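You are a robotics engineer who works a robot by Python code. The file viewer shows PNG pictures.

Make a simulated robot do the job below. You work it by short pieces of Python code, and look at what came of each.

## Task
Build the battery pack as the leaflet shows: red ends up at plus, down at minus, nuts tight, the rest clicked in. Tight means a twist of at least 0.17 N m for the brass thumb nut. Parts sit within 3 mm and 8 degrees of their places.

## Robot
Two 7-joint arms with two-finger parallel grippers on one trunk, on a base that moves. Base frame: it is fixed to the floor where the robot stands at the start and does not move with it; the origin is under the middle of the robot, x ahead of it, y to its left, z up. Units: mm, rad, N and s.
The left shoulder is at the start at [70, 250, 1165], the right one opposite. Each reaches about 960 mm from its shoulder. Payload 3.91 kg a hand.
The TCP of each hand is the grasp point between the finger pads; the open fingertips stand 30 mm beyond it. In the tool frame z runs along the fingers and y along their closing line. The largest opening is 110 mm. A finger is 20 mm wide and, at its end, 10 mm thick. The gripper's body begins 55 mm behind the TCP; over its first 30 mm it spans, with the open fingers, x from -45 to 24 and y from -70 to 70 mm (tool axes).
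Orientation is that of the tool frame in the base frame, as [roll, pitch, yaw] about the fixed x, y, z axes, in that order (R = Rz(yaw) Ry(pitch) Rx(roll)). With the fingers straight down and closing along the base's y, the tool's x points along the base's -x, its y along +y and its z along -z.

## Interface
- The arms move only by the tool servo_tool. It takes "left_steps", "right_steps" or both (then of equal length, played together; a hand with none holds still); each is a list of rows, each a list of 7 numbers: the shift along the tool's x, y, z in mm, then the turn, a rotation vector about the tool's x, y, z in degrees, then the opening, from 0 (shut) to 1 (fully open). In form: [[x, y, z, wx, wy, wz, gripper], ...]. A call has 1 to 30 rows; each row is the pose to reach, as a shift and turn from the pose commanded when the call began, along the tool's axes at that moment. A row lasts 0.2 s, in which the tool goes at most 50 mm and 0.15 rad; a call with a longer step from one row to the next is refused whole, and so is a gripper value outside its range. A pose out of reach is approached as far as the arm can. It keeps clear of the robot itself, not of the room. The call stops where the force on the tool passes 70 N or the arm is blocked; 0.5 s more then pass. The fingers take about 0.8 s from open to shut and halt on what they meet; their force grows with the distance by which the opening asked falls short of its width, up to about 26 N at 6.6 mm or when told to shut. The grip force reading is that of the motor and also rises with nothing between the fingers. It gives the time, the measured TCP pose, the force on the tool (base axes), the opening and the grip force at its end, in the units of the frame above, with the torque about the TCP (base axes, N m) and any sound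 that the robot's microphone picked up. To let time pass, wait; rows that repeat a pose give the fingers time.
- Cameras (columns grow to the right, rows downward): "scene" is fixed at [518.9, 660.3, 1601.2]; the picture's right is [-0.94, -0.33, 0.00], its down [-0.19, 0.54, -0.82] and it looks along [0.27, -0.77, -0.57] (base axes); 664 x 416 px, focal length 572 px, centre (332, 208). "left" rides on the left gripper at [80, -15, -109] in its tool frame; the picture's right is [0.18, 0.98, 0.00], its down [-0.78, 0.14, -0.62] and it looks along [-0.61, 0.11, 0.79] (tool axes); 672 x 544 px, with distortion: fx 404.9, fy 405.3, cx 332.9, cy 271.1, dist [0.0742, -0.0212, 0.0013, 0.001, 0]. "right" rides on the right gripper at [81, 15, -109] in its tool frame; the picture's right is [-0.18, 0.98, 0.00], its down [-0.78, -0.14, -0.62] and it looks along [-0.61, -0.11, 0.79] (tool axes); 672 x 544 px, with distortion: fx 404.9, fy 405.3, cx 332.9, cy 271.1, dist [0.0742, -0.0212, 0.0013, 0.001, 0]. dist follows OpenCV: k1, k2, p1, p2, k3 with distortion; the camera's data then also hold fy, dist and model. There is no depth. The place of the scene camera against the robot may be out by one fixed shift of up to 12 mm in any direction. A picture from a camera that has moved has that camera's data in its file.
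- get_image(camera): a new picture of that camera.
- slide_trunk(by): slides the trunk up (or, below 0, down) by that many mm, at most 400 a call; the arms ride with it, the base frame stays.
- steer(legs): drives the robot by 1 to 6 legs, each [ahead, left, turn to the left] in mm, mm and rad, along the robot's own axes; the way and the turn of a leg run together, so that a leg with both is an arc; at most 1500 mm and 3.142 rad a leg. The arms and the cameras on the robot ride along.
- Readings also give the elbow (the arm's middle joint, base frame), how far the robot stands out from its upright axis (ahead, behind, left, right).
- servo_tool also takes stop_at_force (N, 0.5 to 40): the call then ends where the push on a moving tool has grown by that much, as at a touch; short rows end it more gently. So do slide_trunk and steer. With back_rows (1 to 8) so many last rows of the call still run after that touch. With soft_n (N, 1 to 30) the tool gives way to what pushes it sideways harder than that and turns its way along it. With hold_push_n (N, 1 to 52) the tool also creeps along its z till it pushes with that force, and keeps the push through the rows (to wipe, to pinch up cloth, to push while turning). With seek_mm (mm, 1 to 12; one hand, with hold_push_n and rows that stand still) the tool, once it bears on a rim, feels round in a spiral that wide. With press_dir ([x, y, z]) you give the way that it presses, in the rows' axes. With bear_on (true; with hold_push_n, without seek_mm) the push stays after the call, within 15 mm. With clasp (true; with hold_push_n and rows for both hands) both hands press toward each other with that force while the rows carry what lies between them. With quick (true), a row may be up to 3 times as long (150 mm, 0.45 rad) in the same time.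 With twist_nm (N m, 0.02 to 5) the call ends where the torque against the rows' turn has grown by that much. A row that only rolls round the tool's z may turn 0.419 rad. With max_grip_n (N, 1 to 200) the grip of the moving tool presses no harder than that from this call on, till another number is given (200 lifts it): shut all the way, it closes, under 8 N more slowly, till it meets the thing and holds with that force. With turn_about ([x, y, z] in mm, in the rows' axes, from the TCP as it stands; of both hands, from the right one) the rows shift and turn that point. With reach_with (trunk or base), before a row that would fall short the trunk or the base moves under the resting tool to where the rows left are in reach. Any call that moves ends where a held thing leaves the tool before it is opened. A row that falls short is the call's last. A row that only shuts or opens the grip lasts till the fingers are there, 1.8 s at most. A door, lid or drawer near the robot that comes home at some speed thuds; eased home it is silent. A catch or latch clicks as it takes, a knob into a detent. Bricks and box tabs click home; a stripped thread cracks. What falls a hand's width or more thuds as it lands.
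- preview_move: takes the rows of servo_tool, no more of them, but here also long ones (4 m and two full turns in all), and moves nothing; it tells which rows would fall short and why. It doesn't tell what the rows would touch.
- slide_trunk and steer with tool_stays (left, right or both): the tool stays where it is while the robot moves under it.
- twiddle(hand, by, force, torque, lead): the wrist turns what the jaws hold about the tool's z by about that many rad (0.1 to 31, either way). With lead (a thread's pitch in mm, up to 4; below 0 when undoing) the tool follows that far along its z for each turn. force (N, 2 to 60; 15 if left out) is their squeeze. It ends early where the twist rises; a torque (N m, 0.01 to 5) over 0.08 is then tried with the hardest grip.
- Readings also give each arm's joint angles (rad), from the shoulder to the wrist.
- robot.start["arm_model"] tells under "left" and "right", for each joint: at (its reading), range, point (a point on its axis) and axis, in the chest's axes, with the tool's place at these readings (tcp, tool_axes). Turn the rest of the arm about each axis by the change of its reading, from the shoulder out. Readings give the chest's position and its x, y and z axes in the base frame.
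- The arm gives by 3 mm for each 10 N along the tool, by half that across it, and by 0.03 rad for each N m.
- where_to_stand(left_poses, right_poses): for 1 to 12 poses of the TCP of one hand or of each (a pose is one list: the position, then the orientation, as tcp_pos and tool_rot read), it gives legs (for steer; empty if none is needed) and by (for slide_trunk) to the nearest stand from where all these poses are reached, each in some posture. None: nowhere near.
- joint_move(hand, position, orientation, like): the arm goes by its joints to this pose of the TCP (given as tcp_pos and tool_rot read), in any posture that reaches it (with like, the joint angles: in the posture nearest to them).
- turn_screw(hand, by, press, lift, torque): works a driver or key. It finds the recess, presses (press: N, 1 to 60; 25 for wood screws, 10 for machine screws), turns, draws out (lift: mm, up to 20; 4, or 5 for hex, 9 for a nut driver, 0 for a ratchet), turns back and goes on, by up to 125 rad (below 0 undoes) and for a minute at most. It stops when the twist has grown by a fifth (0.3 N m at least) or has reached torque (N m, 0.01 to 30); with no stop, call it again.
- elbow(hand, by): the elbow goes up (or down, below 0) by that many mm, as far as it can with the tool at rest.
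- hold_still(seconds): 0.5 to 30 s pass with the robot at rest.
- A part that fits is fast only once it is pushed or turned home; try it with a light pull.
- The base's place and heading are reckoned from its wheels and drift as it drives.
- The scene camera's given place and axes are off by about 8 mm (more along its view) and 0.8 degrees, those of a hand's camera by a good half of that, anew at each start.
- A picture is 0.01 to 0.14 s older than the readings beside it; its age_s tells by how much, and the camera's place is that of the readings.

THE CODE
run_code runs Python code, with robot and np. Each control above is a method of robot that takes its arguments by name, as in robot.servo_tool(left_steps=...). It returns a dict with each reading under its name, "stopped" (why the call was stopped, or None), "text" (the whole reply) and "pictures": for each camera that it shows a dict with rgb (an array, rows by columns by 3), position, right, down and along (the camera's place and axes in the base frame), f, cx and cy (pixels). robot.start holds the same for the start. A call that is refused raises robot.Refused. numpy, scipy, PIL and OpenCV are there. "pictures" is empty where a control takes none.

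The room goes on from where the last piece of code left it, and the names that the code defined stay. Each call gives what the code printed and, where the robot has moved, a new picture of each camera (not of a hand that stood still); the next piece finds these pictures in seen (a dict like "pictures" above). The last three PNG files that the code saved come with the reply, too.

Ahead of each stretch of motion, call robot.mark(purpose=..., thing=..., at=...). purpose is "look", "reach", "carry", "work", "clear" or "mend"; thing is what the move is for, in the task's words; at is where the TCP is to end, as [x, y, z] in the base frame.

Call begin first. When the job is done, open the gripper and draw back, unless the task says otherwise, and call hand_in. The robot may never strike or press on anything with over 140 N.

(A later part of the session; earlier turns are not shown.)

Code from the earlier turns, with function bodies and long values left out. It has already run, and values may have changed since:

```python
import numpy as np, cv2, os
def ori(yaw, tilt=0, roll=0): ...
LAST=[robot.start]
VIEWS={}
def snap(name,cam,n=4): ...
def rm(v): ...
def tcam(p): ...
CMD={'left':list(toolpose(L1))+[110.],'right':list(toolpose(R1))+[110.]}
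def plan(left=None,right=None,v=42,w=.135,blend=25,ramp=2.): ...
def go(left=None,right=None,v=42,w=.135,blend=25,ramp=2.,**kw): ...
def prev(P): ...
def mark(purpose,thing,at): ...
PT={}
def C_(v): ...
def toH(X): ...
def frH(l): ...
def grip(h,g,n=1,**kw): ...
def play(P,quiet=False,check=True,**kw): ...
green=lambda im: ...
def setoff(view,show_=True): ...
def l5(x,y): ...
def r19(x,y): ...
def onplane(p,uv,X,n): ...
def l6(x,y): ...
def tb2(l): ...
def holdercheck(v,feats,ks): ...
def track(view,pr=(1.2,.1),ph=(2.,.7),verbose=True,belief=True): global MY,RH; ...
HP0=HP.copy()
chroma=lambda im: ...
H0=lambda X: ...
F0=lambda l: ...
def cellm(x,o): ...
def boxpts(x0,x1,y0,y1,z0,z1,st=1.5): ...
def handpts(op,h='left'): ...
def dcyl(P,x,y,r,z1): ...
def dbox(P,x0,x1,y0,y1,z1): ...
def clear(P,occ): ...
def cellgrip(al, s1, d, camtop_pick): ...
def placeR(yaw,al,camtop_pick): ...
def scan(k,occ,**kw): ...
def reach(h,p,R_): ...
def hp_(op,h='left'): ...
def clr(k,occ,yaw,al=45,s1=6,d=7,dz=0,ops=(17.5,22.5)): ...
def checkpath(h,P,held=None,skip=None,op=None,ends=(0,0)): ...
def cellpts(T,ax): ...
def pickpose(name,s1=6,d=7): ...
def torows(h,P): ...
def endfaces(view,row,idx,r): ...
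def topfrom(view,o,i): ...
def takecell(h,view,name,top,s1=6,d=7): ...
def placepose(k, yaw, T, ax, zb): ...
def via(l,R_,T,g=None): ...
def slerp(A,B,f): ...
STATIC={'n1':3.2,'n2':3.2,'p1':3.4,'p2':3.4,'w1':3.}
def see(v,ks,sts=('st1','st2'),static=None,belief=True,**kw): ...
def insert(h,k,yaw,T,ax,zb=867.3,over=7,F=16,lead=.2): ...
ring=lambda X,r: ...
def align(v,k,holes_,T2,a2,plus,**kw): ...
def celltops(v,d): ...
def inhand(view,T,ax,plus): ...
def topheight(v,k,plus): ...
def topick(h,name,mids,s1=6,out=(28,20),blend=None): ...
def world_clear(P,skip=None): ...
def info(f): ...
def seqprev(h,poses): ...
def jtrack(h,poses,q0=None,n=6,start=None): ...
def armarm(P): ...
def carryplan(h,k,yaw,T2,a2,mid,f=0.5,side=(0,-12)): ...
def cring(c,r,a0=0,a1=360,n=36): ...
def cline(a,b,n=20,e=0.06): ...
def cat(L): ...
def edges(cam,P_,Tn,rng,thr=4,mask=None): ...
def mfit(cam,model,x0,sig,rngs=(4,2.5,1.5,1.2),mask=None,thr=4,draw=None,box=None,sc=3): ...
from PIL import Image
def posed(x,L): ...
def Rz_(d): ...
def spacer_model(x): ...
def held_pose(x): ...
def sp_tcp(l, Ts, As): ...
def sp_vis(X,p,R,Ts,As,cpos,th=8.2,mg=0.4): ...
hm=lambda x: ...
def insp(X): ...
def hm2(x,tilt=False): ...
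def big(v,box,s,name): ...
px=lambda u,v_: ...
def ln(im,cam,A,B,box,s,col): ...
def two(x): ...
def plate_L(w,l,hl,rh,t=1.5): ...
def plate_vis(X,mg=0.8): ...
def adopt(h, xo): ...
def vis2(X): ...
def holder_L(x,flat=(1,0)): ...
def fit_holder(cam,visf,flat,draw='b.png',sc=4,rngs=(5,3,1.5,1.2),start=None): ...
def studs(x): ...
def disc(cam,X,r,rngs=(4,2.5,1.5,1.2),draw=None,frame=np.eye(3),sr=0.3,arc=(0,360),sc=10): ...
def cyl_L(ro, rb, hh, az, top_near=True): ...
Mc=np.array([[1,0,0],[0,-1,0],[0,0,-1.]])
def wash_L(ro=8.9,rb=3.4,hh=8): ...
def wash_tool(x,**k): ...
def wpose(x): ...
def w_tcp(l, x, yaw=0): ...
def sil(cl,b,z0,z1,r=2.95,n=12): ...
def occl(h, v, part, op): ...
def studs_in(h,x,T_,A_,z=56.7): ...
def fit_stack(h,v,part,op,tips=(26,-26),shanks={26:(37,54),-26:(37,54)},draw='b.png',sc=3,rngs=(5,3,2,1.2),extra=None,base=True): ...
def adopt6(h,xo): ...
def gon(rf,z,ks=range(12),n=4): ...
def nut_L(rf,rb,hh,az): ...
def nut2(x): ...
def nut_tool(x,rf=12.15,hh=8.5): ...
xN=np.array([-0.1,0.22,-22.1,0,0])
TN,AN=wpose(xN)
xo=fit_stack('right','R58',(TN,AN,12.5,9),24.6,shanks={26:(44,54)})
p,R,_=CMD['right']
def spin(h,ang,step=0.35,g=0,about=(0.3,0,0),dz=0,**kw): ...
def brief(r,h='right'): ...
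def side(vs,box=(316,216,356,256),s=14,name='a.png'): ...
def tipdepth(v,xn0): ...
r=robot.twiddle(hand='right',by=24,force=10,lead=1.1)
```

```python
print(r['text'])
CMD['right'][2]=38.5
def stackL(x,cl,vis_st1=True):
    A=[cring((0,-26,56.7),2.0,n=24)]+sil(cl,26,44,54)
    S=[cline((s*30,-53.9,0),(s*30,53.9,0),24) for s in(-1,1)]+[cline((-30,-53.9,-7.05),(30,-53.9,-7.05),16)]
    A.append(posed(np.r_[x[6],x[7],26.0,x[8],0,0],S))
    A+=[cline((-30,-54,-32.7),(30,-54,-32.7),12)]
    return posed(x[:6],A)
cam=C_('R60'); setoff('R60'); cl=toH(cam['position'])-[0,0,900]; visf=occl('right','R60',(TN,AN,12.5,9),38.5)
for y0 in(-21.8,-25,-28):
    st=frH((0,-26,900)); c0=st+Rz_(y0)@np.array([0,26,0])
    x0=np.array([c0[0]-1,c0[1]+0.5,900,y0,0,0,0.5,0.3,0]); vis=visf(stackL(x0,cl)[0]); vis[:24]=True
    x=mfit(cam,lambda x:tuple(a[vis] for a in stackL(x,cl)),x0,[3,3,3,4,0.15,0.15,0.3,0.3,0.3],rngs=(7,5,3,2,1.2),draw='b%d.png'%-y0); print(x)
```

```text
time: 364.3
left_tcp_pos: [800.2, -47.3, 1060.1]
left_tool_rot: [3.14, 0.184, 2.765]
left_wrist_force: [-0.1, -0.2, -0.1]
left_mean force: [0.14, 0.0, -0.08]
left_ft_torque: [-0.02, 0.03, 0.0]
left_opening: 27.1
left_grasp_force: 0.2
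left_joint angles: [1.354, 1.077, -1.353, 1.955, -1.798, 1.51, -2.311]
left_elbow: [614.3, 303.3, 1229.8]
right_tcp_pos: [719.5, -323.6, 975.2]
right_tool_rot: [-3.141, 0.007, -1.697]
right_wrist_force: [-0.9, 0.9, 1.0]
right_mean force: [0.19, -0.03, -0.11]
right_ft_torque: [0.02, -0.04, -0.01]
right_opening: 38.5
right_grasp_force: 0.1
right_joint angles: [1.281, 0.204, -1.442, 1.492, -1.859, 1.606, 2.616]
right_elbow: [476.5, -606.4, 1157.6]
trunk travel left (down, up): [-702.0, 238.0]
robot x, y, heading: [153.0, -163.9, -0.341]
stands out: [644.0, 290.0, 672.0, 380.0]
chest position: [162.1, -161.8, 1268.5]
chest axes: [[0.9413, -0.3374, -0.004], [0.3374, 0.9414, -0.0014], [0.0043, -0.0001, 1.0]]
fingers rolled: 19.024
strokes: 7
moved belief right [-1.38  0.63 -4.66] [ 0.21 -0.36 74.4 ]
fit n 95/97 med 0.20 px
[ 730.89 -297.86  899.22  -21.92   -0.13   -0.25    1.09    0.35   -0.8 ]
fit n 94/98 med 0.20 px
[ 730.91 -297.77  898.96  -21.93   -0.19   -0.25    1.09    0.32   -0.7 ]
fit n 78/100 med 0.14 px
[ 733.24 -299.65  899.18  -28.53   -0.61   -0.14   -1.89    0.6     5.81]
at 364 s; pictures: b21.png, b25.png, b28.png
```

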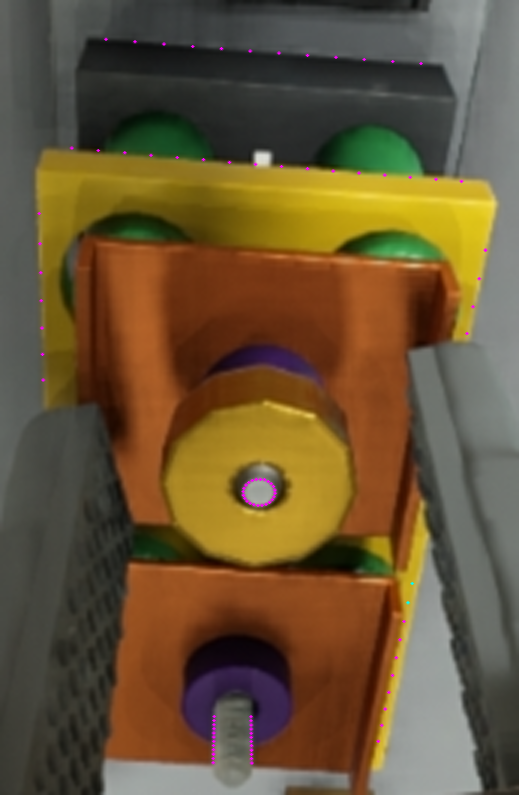

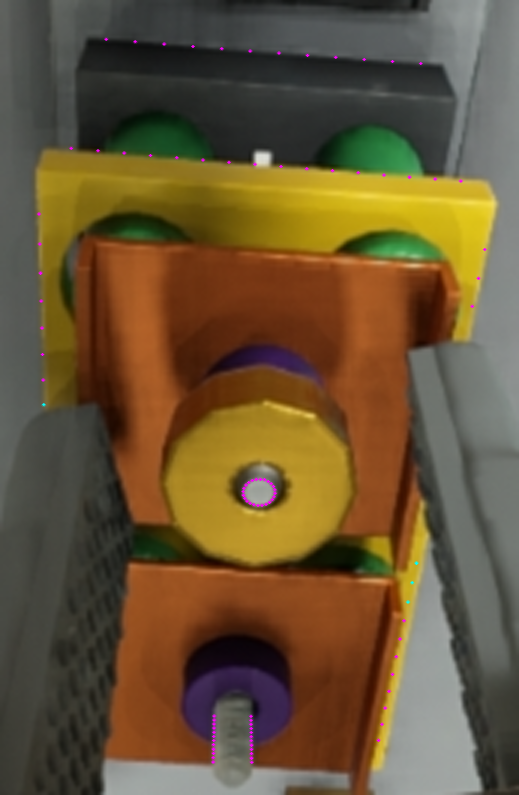

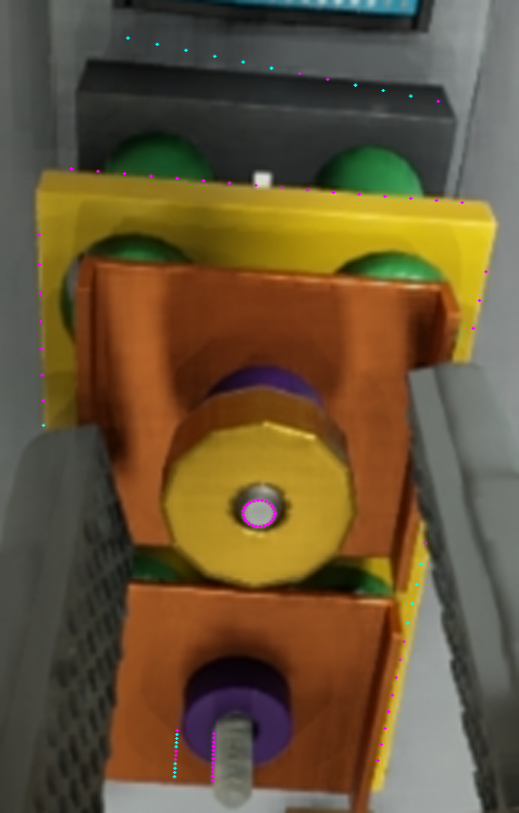

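```python
xo=mfit(cam,lambda x:tuple(a[vis] for a in stackL(x,cl)),np.array([730.9,-297.8,899.2,-21.9,0,0,0.8,0.3,-0.4]),[3,3,3,4,0.15,0.15,0.3,0.3,0.3],rngs=(2,1.2)); print(xo)
Rf=Rz_(xo[3])@rm(np.radians([xo[4],xo[5],0])); st=xo[:3]+Rf@np.array([0,-26,0]); az=np.degrees(np.arctan2(*(cam['position']-st)[[1,0]]))
for y0 in(0,10,20):
    x=mfit(cam,lambda x:posed(np.r_[st[:2]+x[:2],st[2]+x[2],x[3],0,0],nut_L(12.15,3.3,8.5,az-y0)[:-1]),[0,0,55,y0],[0.1,0.1,2,20],rngs=(3,2,1.2),draw='a.png',sc=7); print(x)
x=mfit(cam,lambda x:posed(np.r_[st[:2],st[2]+x[0],0,0,0],[cring((0,0,0),8.9,az-35,az+35,16)]),[33.2],[2],rngs=(3,2,1.2)); print('washer bottom',x)
c19=C_('R19'); q=PT['n2']; az=np.degrees(np.arctan2(*(c19['position']-q)[[1,0]]))
x=mfit(c19,lambda x:posed(np.r_[x[:3],-7,0,0],nut_L(12.15,3.3,x[3],az+7)+[cring((0,0,-x[4]),x[5],az+7-80,az+7+80,24)]),[q[0],q[1],872,8.5,13,7],[2,2,2,1,2,2],rngs=(5,3,2,1.2),draw='b.png',sc=7,thr=1.5); print(x)
```

```text
fit n 95/100 med 0.20 px
[ 730.9  -297.76  898.94  -21.93   -0.19   -0.23    1.11    0.31   -0.71]
fit n 31/40 med 0.32 px
[-0.18 -0.02 55.6  -2.24]
fit n 39/44 med 0.44 px
[-0.11 -0.04 55.62  8.68]
fit n 33/44 med 0.24 px
[-0.27 -0.02 55.62 24.5 ]
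fit n 15/16 med 0.52 px
washer bottom [34.63]
fit n 80/88 med 0.25 px
[ 656.73 -493.88  871.99    9.27    9.58   11.66]
at 364 s; pictures: a.png, b.png
```

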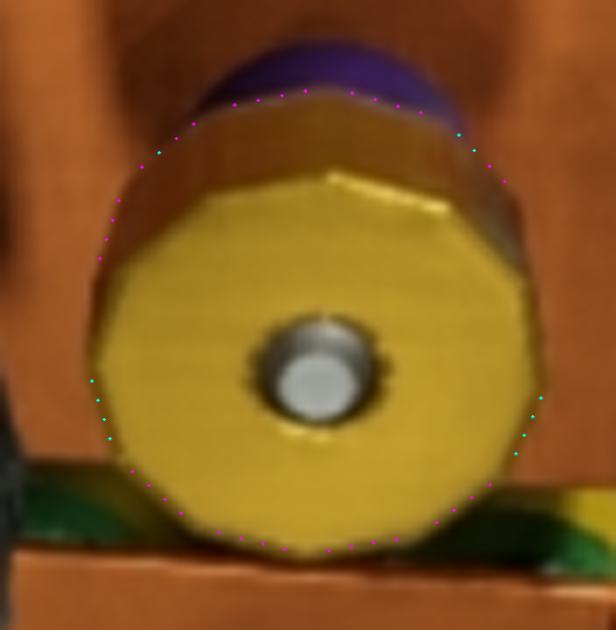

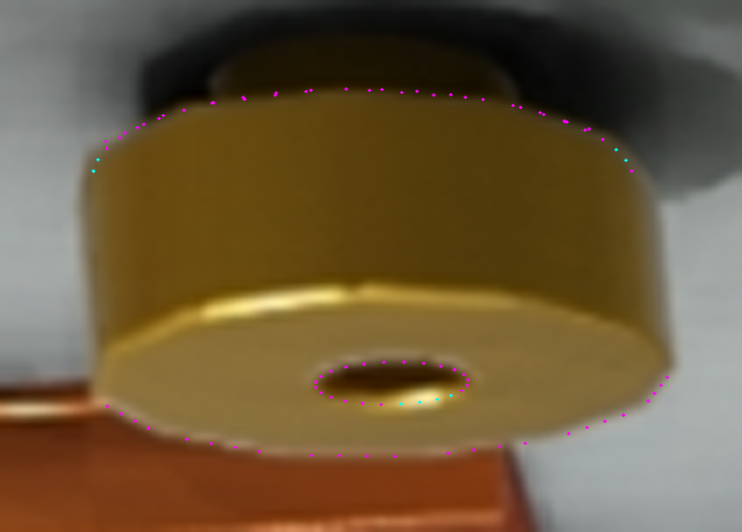

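```python
adopt6('right',xo); p,R,_=CMD['right']; tgt=frH((0,-26,955.4+22.3)); d=R.T@(tgt-p); print(d, toH(p))
def unwind(ang,d,g):
    n=int(np.ceil(abs(ang)/0.4)); rows=[[*d,0,0,0,g/110]]+[[*d,0,0,float(np.degrees(ang*(i+1)/n)),g/110] for i in range(n)]
    r=robot.servo_tool(right_steps=rows); LAST[0]=r; CMD['right'][2]=g; return r
mark('work','brass thumb nut',tgt)
r=unwind(-4.75,[float(a) for a in d],35); brief(r)
snap('R61','right')
xo=fit_stack('right','R61',(TN,AN,12.5,9),35,tips=(26,-26),shanks={26:(44,54)}); print(studs_in('right',xo,TN*[0,0,1],AN))
tc=tcam(VIEWS['R61']); X,r_=disc(tc,[0,0,21],2.0,frame=Mc,draw='a.png',sr=0.1,rngs=(5,3,2,1.2)); print(X,r_)
```

```text
[-1.71 -0.86 -0.68] [ -0.4  -27.87 977.  ]
367.5 pos [721.4, -321.4, 975.7] rot [3.134, -0.004, 3.052] F [0.6, -0.3, 0.1] T [0.0, 0.01, -0.01] op 35.3 g 0.1 q7 -2.103
["right joints allow a turn about the tool's z of: [5.411, -0.873]"]
moved belief right [ 2.05  3.47 -1.15] [ -0.37   0.91 -88.  ]
fit n 141/141 med 0.13 px
fit n 141/141 med 0.13 px
[ 731.04 -299.77  899.41  -21.95    0.1    -0.06    0.63    0.43    0.      3.01    7.04]
[[-14.66 -47.87   2.15]
 [  0.37   1.91   2.33]]
fit n 40/40 med 0.08 px
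[-0.4  -1.98 21.  ] 1.991956023593085
at 367 s; pictures: scene, right, b.png, a.png
```

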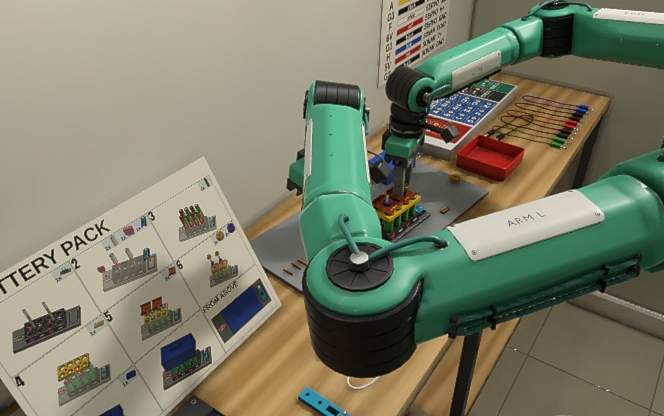

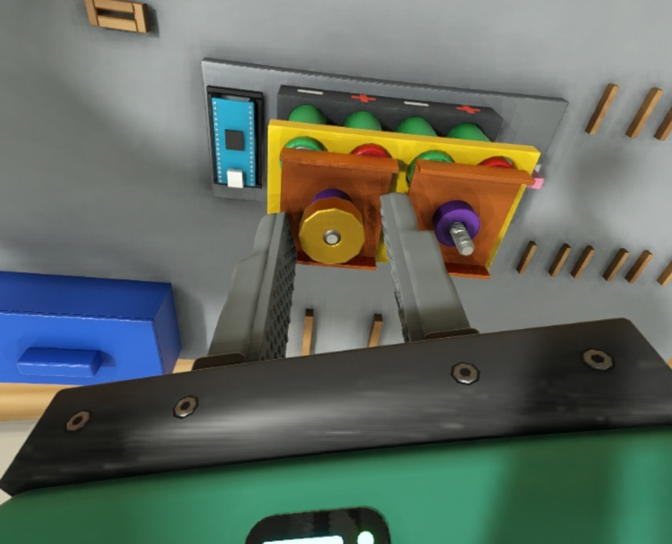

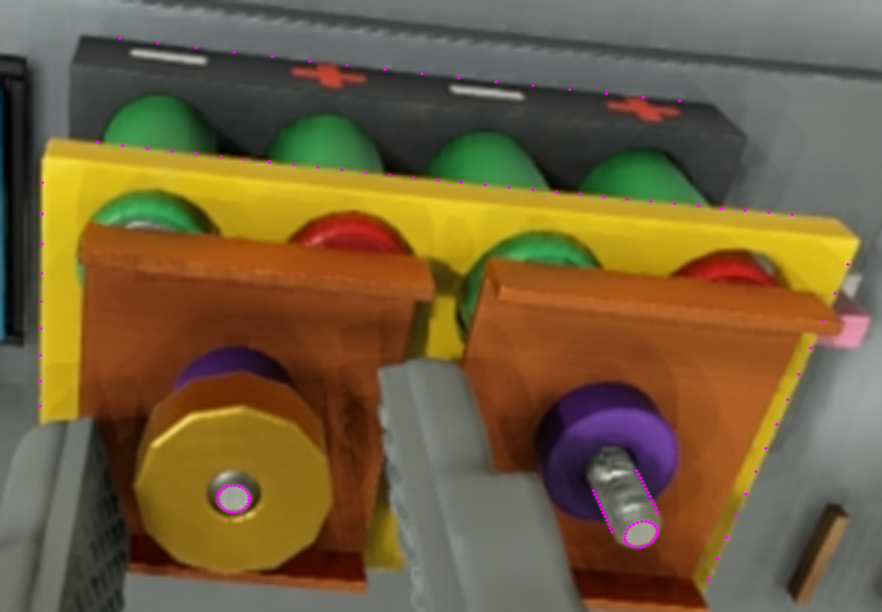

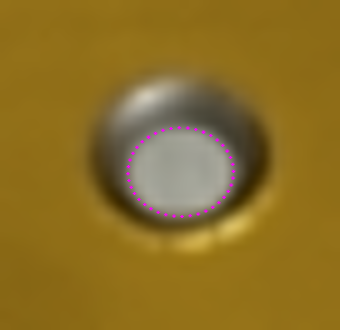

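```python
r=robot.servo_tool(right_steps=[[0.3,-1.7,-0.5,0,0,0,35/110],[0.3,-1.7,-0.5,0,0,0,0]],max_grip_n=15); LAST[0]=r; brief(r)
snap('R62','right')
r=spin('right',2.4,step=0.08,about=(0,0,0),dz=0.35,twist_nm=0.12); brief(r)
snap('R63','right'); side(['R62','R63'],(296,190,376,270),7)
```

```text
368.6 pos [721.7, -323.9, 976.1] rot [3.135, -0.002, 3.056] F [-0.7, -0.9, 0.6] T [-0.03, 0.05, 0.0] op 24.4 g 15.2 q7 -2.107
["right joints allow a turn about the tool's z of: [5.411, -0.873]"]
376.2 pos [721.4, -324.1, 976.4] rot [-3.131, -0.005, 1.281] F [-2.6, -0.3, 0.4] T [-0.03, -0.01, -0.07] op 22.6 g 13.4 q7 -0.337
["right joints allow a turn about the tool's z of: [3.491, -2.618]", 'stopped in row 24 (right hand): the torque grew by the amount asked; the commanded pose is now the measured one']
at 376 s; pictures: scene, right, a.png
```

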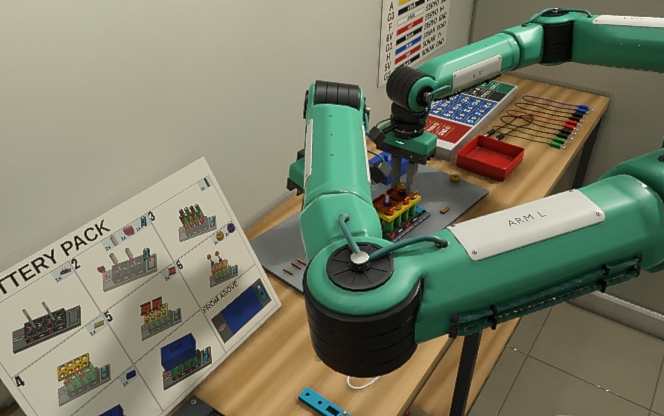

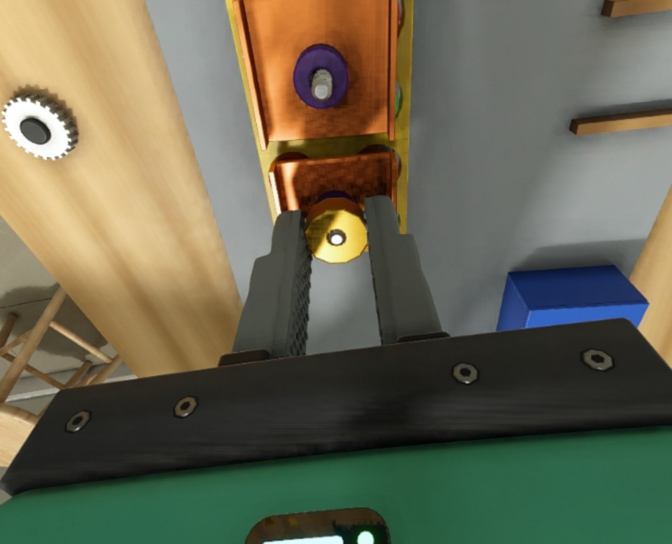

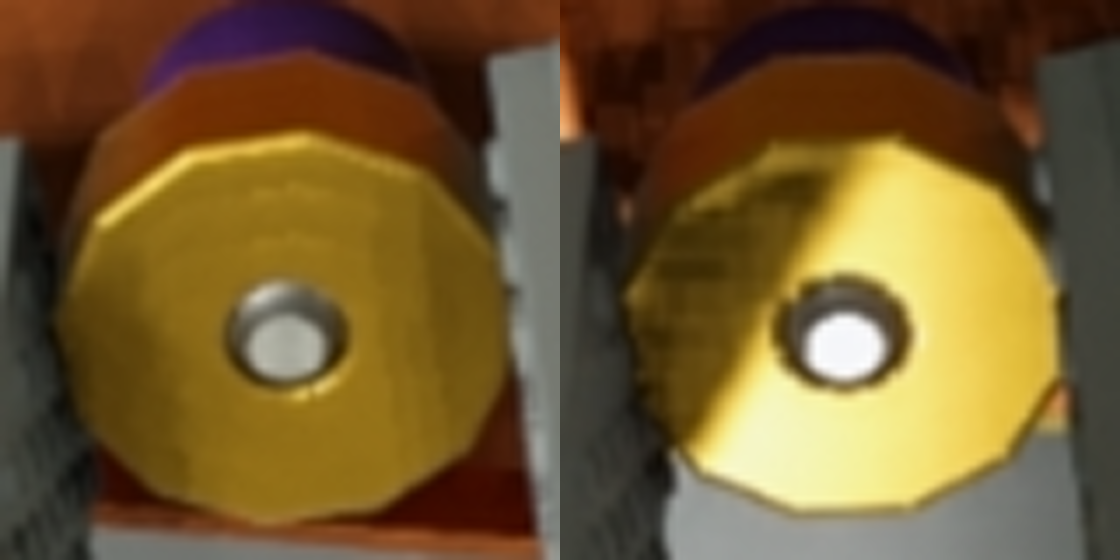

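```python
def avg(n=10,h='right'):
    A=[]
    for i in range(n):
        r=robot.get_image(camera=h)
        if h+'_ft_torque' not in r: r=robot.hold_still(seconds=0.5)
        A.append(np.r_[r[h+'_wrist_force'],r[h+'_ft_torque']])
    A=np.array(A); print(np.round(A.mean(0),3).tolist(),np.round(A.std(0),3).tolist(), r['time']); return A.mean(0)
r=robot.get_image(camera='right'); print(r['text'])
```

```text
taken
at 376 s; pictures: none, as the robot has not moved
```

```python
r=robot.servo_tool(right_steps=[[0,0,0,0,0,0,0]]*2,max_grip_n=200); LAST[0]=r; brief(r)
r=spin('right',0.6,step=0.02,about=(0,0,0),dz=0.1,twist_nm=0.22); brief(r)
snap('R64','right'); side(['R63','R64'],(296,190,376,270),7)
```

```text
376.6 pos [721.4, -324.1, 976.4] rot [-3.132, -0.005, 1.286] F [-2.8, -1.0, -0.4] T [0.03, -0.04, -0.08] op 22.5 g 25.6 q7 -0.344
["right joints allow a turn about the tool's z of: [3.491, -2.618]"]
380.5 pos [721.4, -324.0, 976.4] rot [-3.134, -0.001, 1.138] F [-2.6, 0.7, 1.3] T [-0.04, -0.08, 0.03] op 22.5 g 24.9 q7 -0.197
["right joints allow a turn about the tool's z of: [3.491, -2.793]", 'stopped in row 9 (right hand): the torque grew by the amount asked; the commanded pose is now the measured one']
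at 380 s; pictures: scene, right, a.png
```

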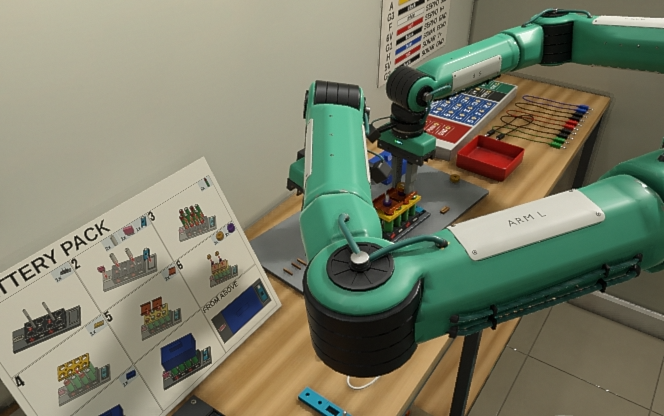

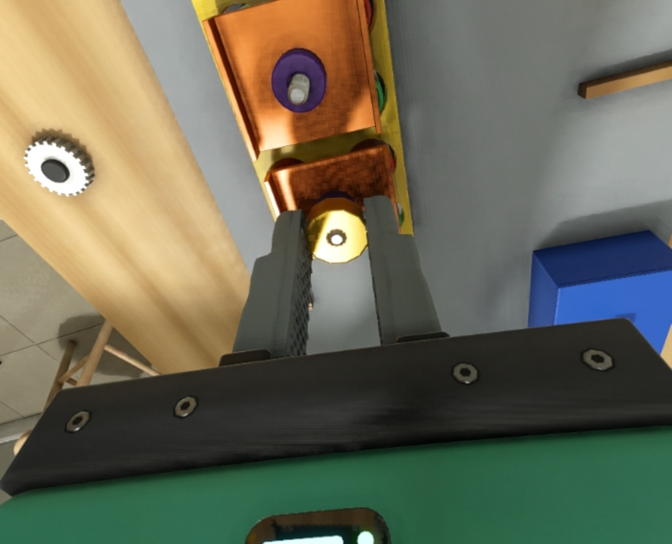

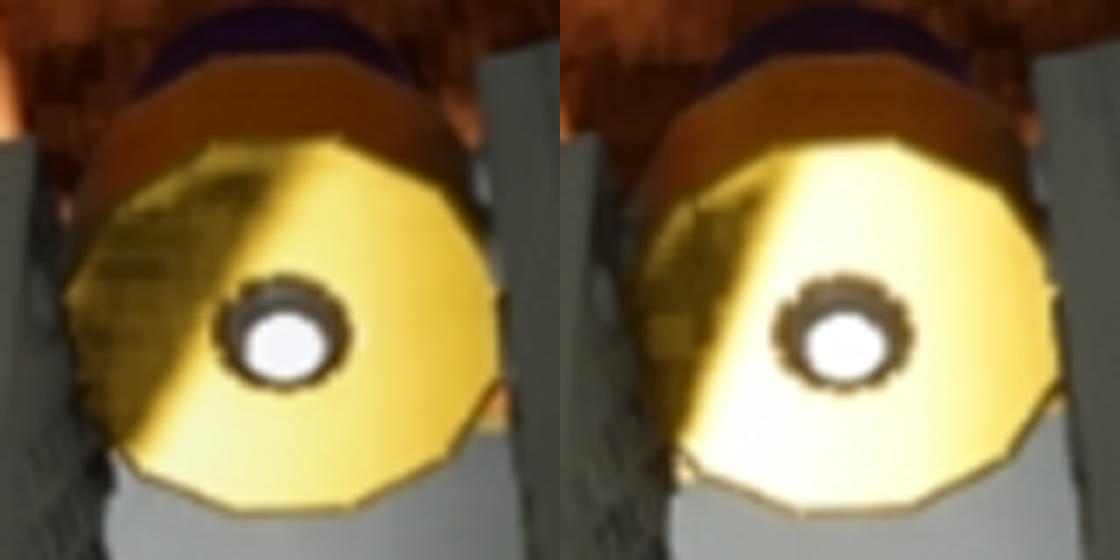

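```python
r=spin('right',0.75,step=0.025,about=(0,0,0),dz=0.12,twist_nm=0.21); brief(r)
snap('R65','right'); side(['R64','R65'],(296,190,376,270),7)
```

```text
383.9 pos [721.4, -323.9, 976.3] rot [-3.132, 0.0, 0.947] F [1.1, 0.1, -1.1] T [0.01, -0.04, 0.0] op 22.5 g 25.2 q7 -0.003
["right joints allow a turn about the tool's z of: [3.316, -2.967]", 'stopped in row 9 (right hand): the torque grew by the amount asked; the commanded pose is now the measured one']
at 384 s; pictures: scene, right, a.png
```

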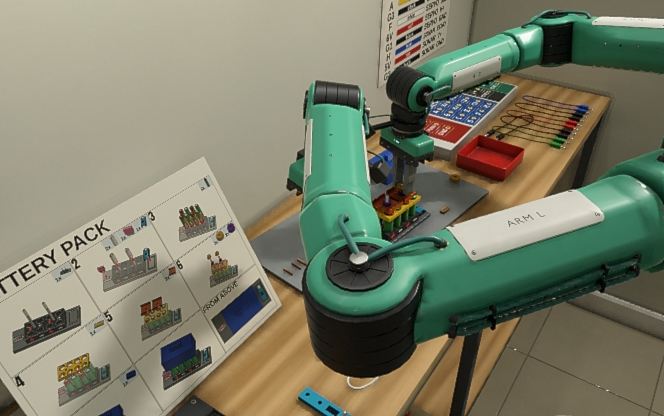

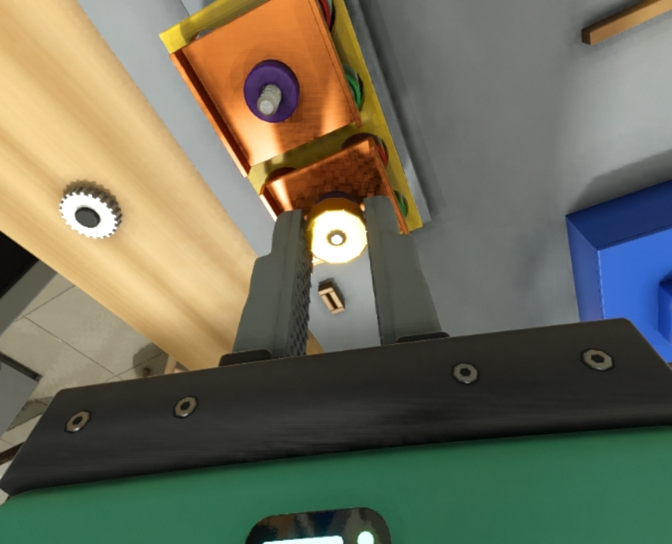

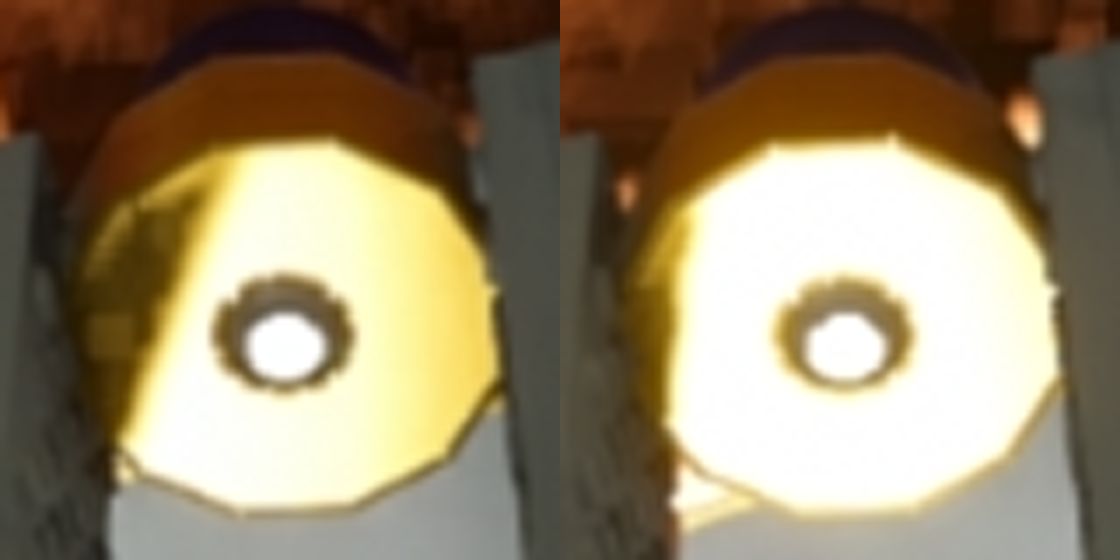

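```python
r=spin('right',0.04,step=0.02,about=(0,0,0)); brief(r)
snap('R66','right')
cam=C_('R66'); setoff('R66'); cl=toH(cam['position'])-[0,0,900]; visf=occl('right','R66',(TN,AN,12.5,9),22.5)
def stackL2(x):
    A=[cring((0,b,56.7),2.0,n=24) for b in(26,-26)]
    S=[cline((s*30,-53.9,0),(s*30,53.9,0),24) for s in(1,)]
    A.append(posed(np.r_[x[6],x[7],26.0,x[8],0,0],S))
    return posed(x[:6],A)
x0=np.array([731,-299.7,899.5,-21.9,0,0,0.6,0.4,0]); vis=visf(stackL2(x0)[0]); vis[:48]=True
xo=mfit(cam,lambda x:tuple(a[vis] for a in stackL2(x)),x0,[3,3,3,4,0.15,0.15,0.3,0.3,0.3],rngs=(7,5,3,2,1.2),draw='b.png'); print(xo)
```

```text
384.8 pos [721.3, -323.9, 976.3] rot [-3.136, 0.0, 0.913] F [2.1, -0.5, 0.1] T [0.0, -0.06, 0.25] op 22.5 g 25.3 q7 0.03
["right joints allow a turn about the tool's z of: [2.967, -2.967]"]
moved belief right [-1.26 -2.32  0.65] [  -0.62    0.78 -122.6 ]
fit n 67/72 med 0.12 px
[ 729.77 -300.71  899.27  -22.15    0.02   -0.02    0.85    0.4    -0.35]
at 385 s; pictures: scene, b.png
```

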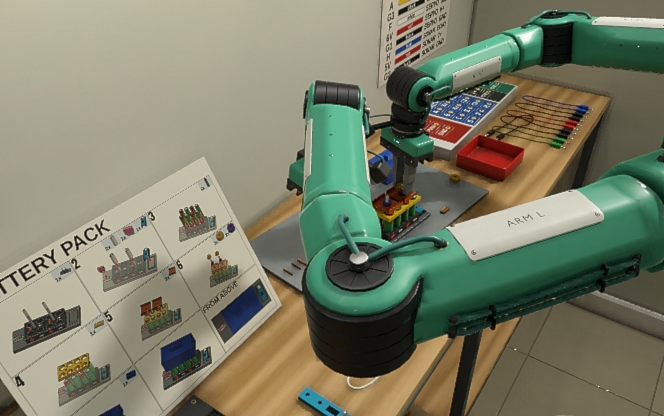

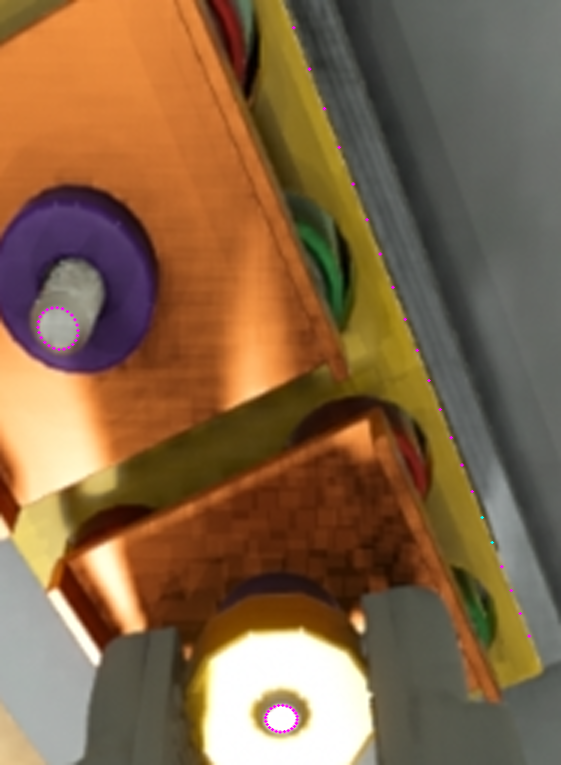

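```python
adopt6('right',xo); p,R,_=CMD['right']; CMD['right'][2]=0
mark('clear','brass thumb nut',p+[0,0,35]); r=play({'right':[(p,R,34)]},check=False,quiet=True)
Rn=ori(HP0[3]+22.5); hovN=np.array([PT['n1'][0],PT['n1'][1],872.3+10+31.3])
wp=[(p+[0,0,32],R,34),(frH((0,-110,1005)),slerp(R,Rn,0.35),34),(F0((0,-230,975.)),slerp(R,Rn,0.85),34),(hovN+[0,0,22],Rn,34),(hovN,Rn,34)]
P=plan(right=wp,blend=16,w=0.145); checkpath('right',P); armarm(P); prev(P)
mark('reach','brass thumb nut',hovN); r=play(P)
snap('R67','right'); cam=C_('R67'); q=PT['n1']; az=np.degrees(np.arctan2(*(cam['position']-q)[[1,0]]))
x=mfit(cam,lambda x:posed(np.r_[x[:4],0,0],nut_L(12.15,3.3,8.5,az+7)),[q[0],q[1],872,-7],[3,3,1.5,3],rngs=(6,4,2,1.2),draw='a.png',sc=7); print(x)
```

```text
19 rows; close: {} leaflet to arm axis 366 q [ 1.37  0.69 -1.73  1.7  -1.77  1.31 -2.45] 0.0
arm-arm (122, 0)
every row is in reach
right cmd [ 639.68 -532.16  913.6 ] read-cmd [-3.78  0.36 -1.2 ] [ 0.03  0.11 -0.36]
 t 389.8  chest z 1264.9
  right [635.9, -531.8, 912.4] F [0.2, -0.2, -1.1] T [0.02, 0.0, -0.02] op 34.6 g 0.2 q [ 1.38  0.7  -1.73  1.73 -1.77  1.32 -2.42]
fit n 62/64 med 0.10 px
[ 640.26 -532.29  871.94   -7.34]
at 390 s; pictures: scene, right, a.png
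```

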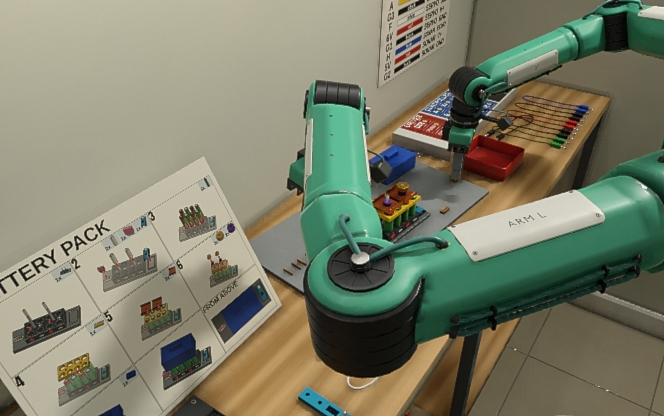

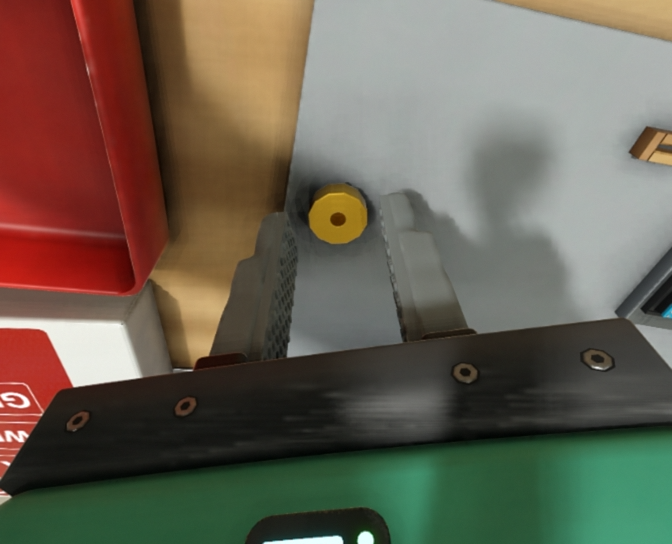

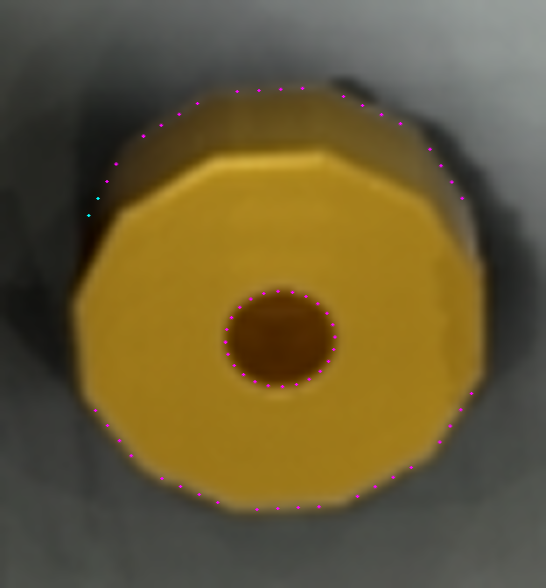

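```python
setoff('R67'); STATIC.pop('n1',None); Rn=ori(x[3]+7.5); tN=np.array([x[0],x[1],x[2]-9+31.3])
mark('reach','brass thumb nut',tN)
r=go(right=[(tN+[0,0,12],Rn,34),(tN,Rn,34)],v=6,blend=2,ramp=1,stop_at_force=3)
assert not r['stopped']
r=grip('right',0,max_grip_n=8)
snap('R68','right'); tc=tcam(VIEWS['R68'])
xn=mfit(tc,nut_tool,[0,0,-22.3,0,0,-7.5],[2,2,2,0.5,0.5,3],rngs=(4,2,1.5,1.2),draw='a.png',sc=7); print(xn)
assert 22<r['right_opening']<25.5
xN=np.r_[xn[:3],0,0]; TN,AN=wpose(xN)
pN,RN=w_tcp((0,26,975),xN,50); p0,R0_,_=CMD['right']
Rw=[(p0+[0,0,55],R0_,0),(w_tcp((0,-120,985),xN,50)[0],RN,0),(w_tcp((0,14,987),xN,50)[0],RN,0),(pN,RN,0)]
P=plan(right=Rw,blend=20); checkpath('right',P,op=24); armarm(P); prev(P)
mark('carry','brass thumb nut',pN); r=play(P,max_grip_n=16)
snap('R69','right'); tc=tcam(VIEWS['R69'])
xn2=mfit(tc,nut_tool,xn,[2,2,2,0.5,0.5,3],rngs=(3,2,1.5,1.2),draw='a.png',sc=7); print(xn2)
xo=fit_stack('right','R69',(TN,AN,12.5,9),23,tips=(-26,),shanks={26:(44,54)}); print(studs_in('right',xo,TN,AN))
```

```text
moved belief right [-3.34 -0.2  -0.69] [ 0.08  0.11 -0.44]
right cmd [ 640.26 -532.29  894.24] read-cmd [ 1.04 -0.01  1.06] [0.03 0.17 0.27]
 t 391.1  chest z 1264.9
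  right [641.3, -532.3, 895.3] F [0.8, -0.2, 0.2] T [-0.03, -0.03, -0.01] op 34.6 g 0.1 q [ 1.35  0.68 -1.74  1.69 -1.78  1.29 -2.43]
right cmd [ 640.26 -532.29  894.24] read-cmd [ 0.64 -0.11  1.36] [ 0.09  0.   -0.31]
 t 392.5  chest z 1264.9
  right [640.9, -532.4, 895.6] F [0.08, -0.26, 0.6] T [-0.04, -0.04, 0.01] op 22.6 g 7.2 q [ 1.35  0.68 -1.74  1.7  -1.79  1.29 -2.42]
fit n 62/64 med 0.10 px
[  0.47   0.09 -21.59  -0.1   -0.2   -7.95]
11 rows; close: {('hand', 'mat'): (10.1, 1)} leaflet to arm axis 319 q [ 1.48  0.07 -1.66  1.37 -1.64  1.46 -2.68] 0.0
arm-arm (96, 10)
every row is in reach
right cmd [ 740.58 -275.54  996.59] read-cmd [ 0.42 -0.46 -0.79] [ 0.27 -0.18 -0.16]
 t 395.3  chest z 1271.2
  right [741.0, -276.0, 995.8] F [0.0, -0.6, -0.3] T [-0.01, 0.03, -0.01] op 22.7 g 15.2 q [ 1.47  0.08 -1.66  1.38 -1.65  1.46 -2.66]
fit n 62/64 med 0.14 px
[ -0.63   0.25 -23.4   -0.22  -0.45  -8.17]
moved belief right [ 0.16 -0.1  -0.31] [ 0.19 -0.2  -0.24]
fit n 83/88 med 0.05 px
fit n 83/88 med 0.05 px
[ 731.44 -298.72  900.19  -21.95    0.07   -0.12    0.66    0.27   -0.1     2.92    7.11]
[[ -1.02  -0.8  -17.78]
 [ 38.74  32.71 -17.61]]
at 395 s; pictures: scene, right, a.png, b.png
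```

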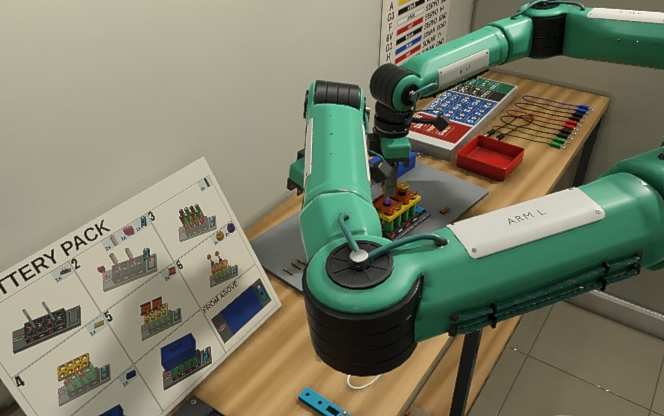

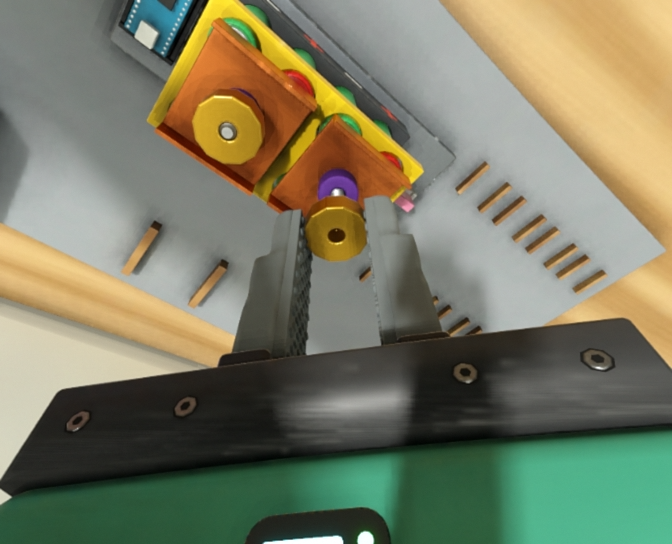

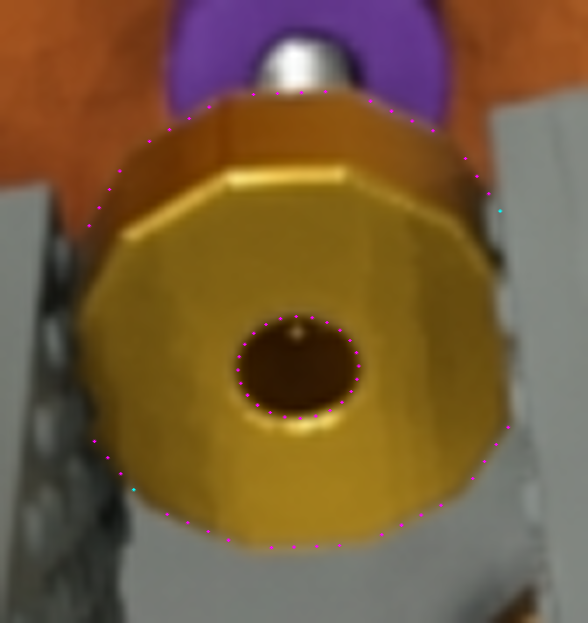

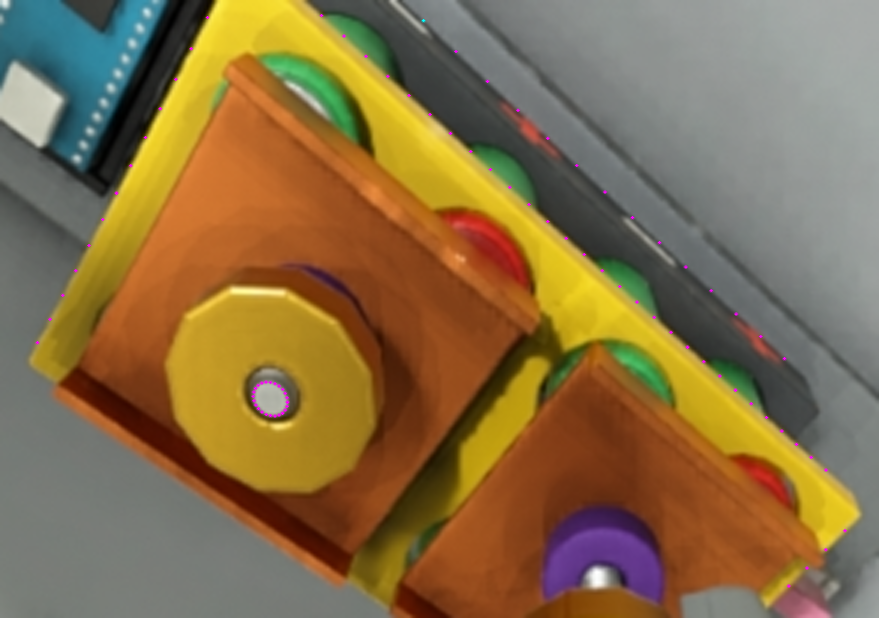

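```python
xN=np.array([0.2,0.17,-22.05,0,0]); TN,AN=wpose(xN)
adopt6('right',xo); p,R,_=CMD['right']; print(toH(p+R@TN))
L=[(0,26,z) for z in (973,971.7,970.6,969.6,968.5,967,965,963,961.3,960,959,958.2,957.4,956.6,955.8,955)]
P={'right':[(*w_tcp(l,xN,50),0) for l in L]}
mark('carry','brass thumb nut',P['right'][-1][0]); r=play(P,stop_at_force=4.5,check=False)
p,R,_=CMD['right']; print(r['stopped'],toH(p+R@TN))
snap('R70','right')
xo=fit_stack('right','R70',(TN,AN,12.5,9),23,tips=(-26,),shanks={}); print(studs_in('right',xo,TN,AN))
tipdepth('R70',np.r_[xN,-8]);
```

```text
[  0.19  24.8  974.01]
right cmd [ 740.3 -275.6  981.7] read-cmd [0.2 0.9 0. ] [-0.22  0.21 -0.11]
 t 398.4 STOP chest z 1271.2
  right [740.5, -274.7, 981.7] F [-3.5, -1.4, 0.8] T [-0.04, 0.1, -0.02] op 22.7 g 15.1 q [ 1.46  0.07 -1.67  1.36 -1.66  1.45 -2.67]
  > stopped in row 13 (right hand): the force on the tool changed by as much as was asked
stopped in row 13 (right hand): the force on the tool changed by as much as was asked; the commanded pose now lies on the row's line, as far along as the tool got [ -0.    26.   959.65]
moved belief right [ 0.76  1.12 -0.11] [-0.25  0.23 -0.13]
fit n 80/88 med 0.06 px
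fit n 81/89 med 0.06 px
[ 731.06 -298.87  900.38  -21.93    0.07   -0.1     0.67    0.26   -0.08    2.92    7.1 ]
[[ 0.16 -0.15 -2.43]
 [39.97 33.31 -2.78]]
fit n 59/64 med 0.23 px
fit n 24/24 med 0.05 px
R70 [  0.38   0.18 -22.17   0.02   0.06  -8.46] [-2.59 -0.  ]
at 398 s; pictures: scene, right, b.png, R70.png
```

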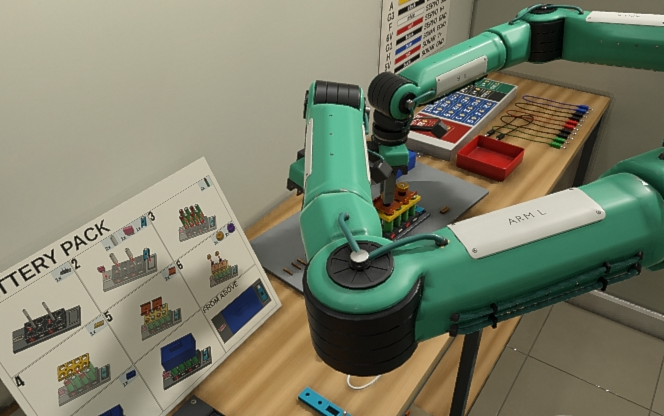

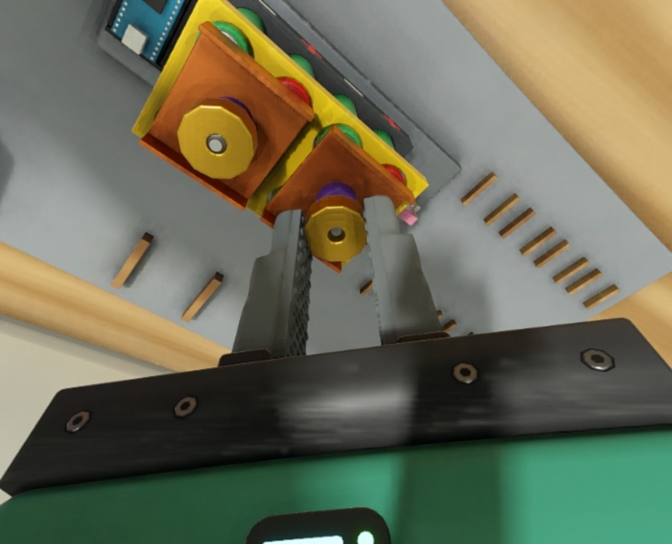

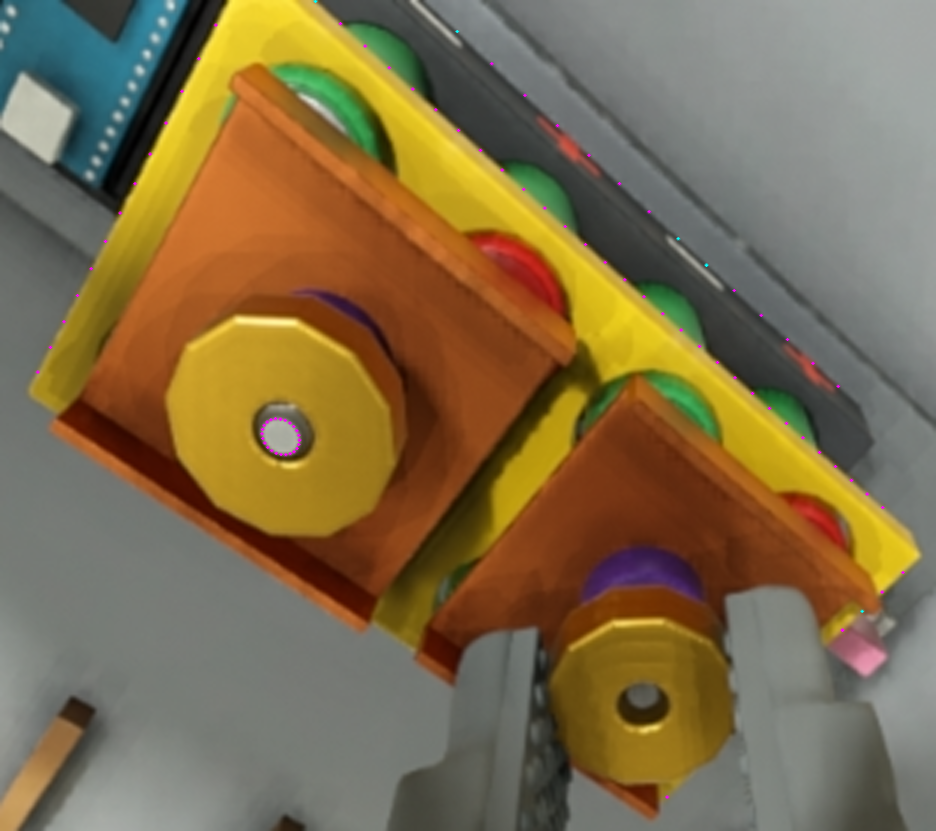

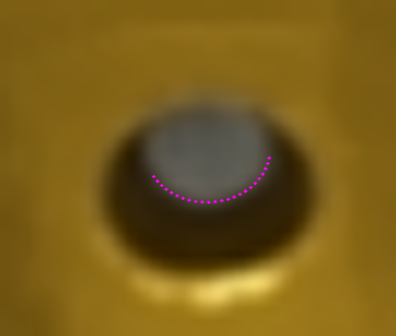

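```python
print(LAST[0]["right joints allow a turn about the tool's z of"])
def stroke(ang,shift=(0,0),about=(0,0,0),dz=0,step=0.393,pre=True,**kw):
    n=int(np.ceil(abs(ang)/step-1e-6)); rows=([[shift[0],shift[1],0,0,0,0,0]] if pre else [])+[[shift[0],shift[1],dz*(i+1)/n,0,0,float(np.degrees(ang*(i+1)/n)),0] for i in range(n)]
    r=robot.servo_tool(right_steps=rows,turn_about=list(about),**kw); LAST[0]=r; return r
mark('work','brass thumb nut',[740.3,-275.6,980.8])
r=stroke(np.radians(315),(0.5,0),(0.37,0,0),hold_push_n=4,twist_nm=0.12); brief(r)
snap('R71','right'); tipdepth('R71',np.r_[xN,-8]);
```

```text
[5.76, -0.175]
402.1 pos [741.1, -272.6, 980.3] rot [3.14, -0.005, -1.861] F [-1.0, -0.8, 3.0] T [-0.03, 0.02, 0.0] op 22.7 g 14.0 q7 2.784
["right joints allow a turn about the tool's z of: [0.524, -5.76]"]
fit n 56/64 med 0.24 px
fit n 24/24 med 0.04 px
R71 [  0.28   0.13 -22.06  -0.    -0.04  -8.44] [-1.75  0.01]
at 402 s; pictures: scene, right, R71.png
```

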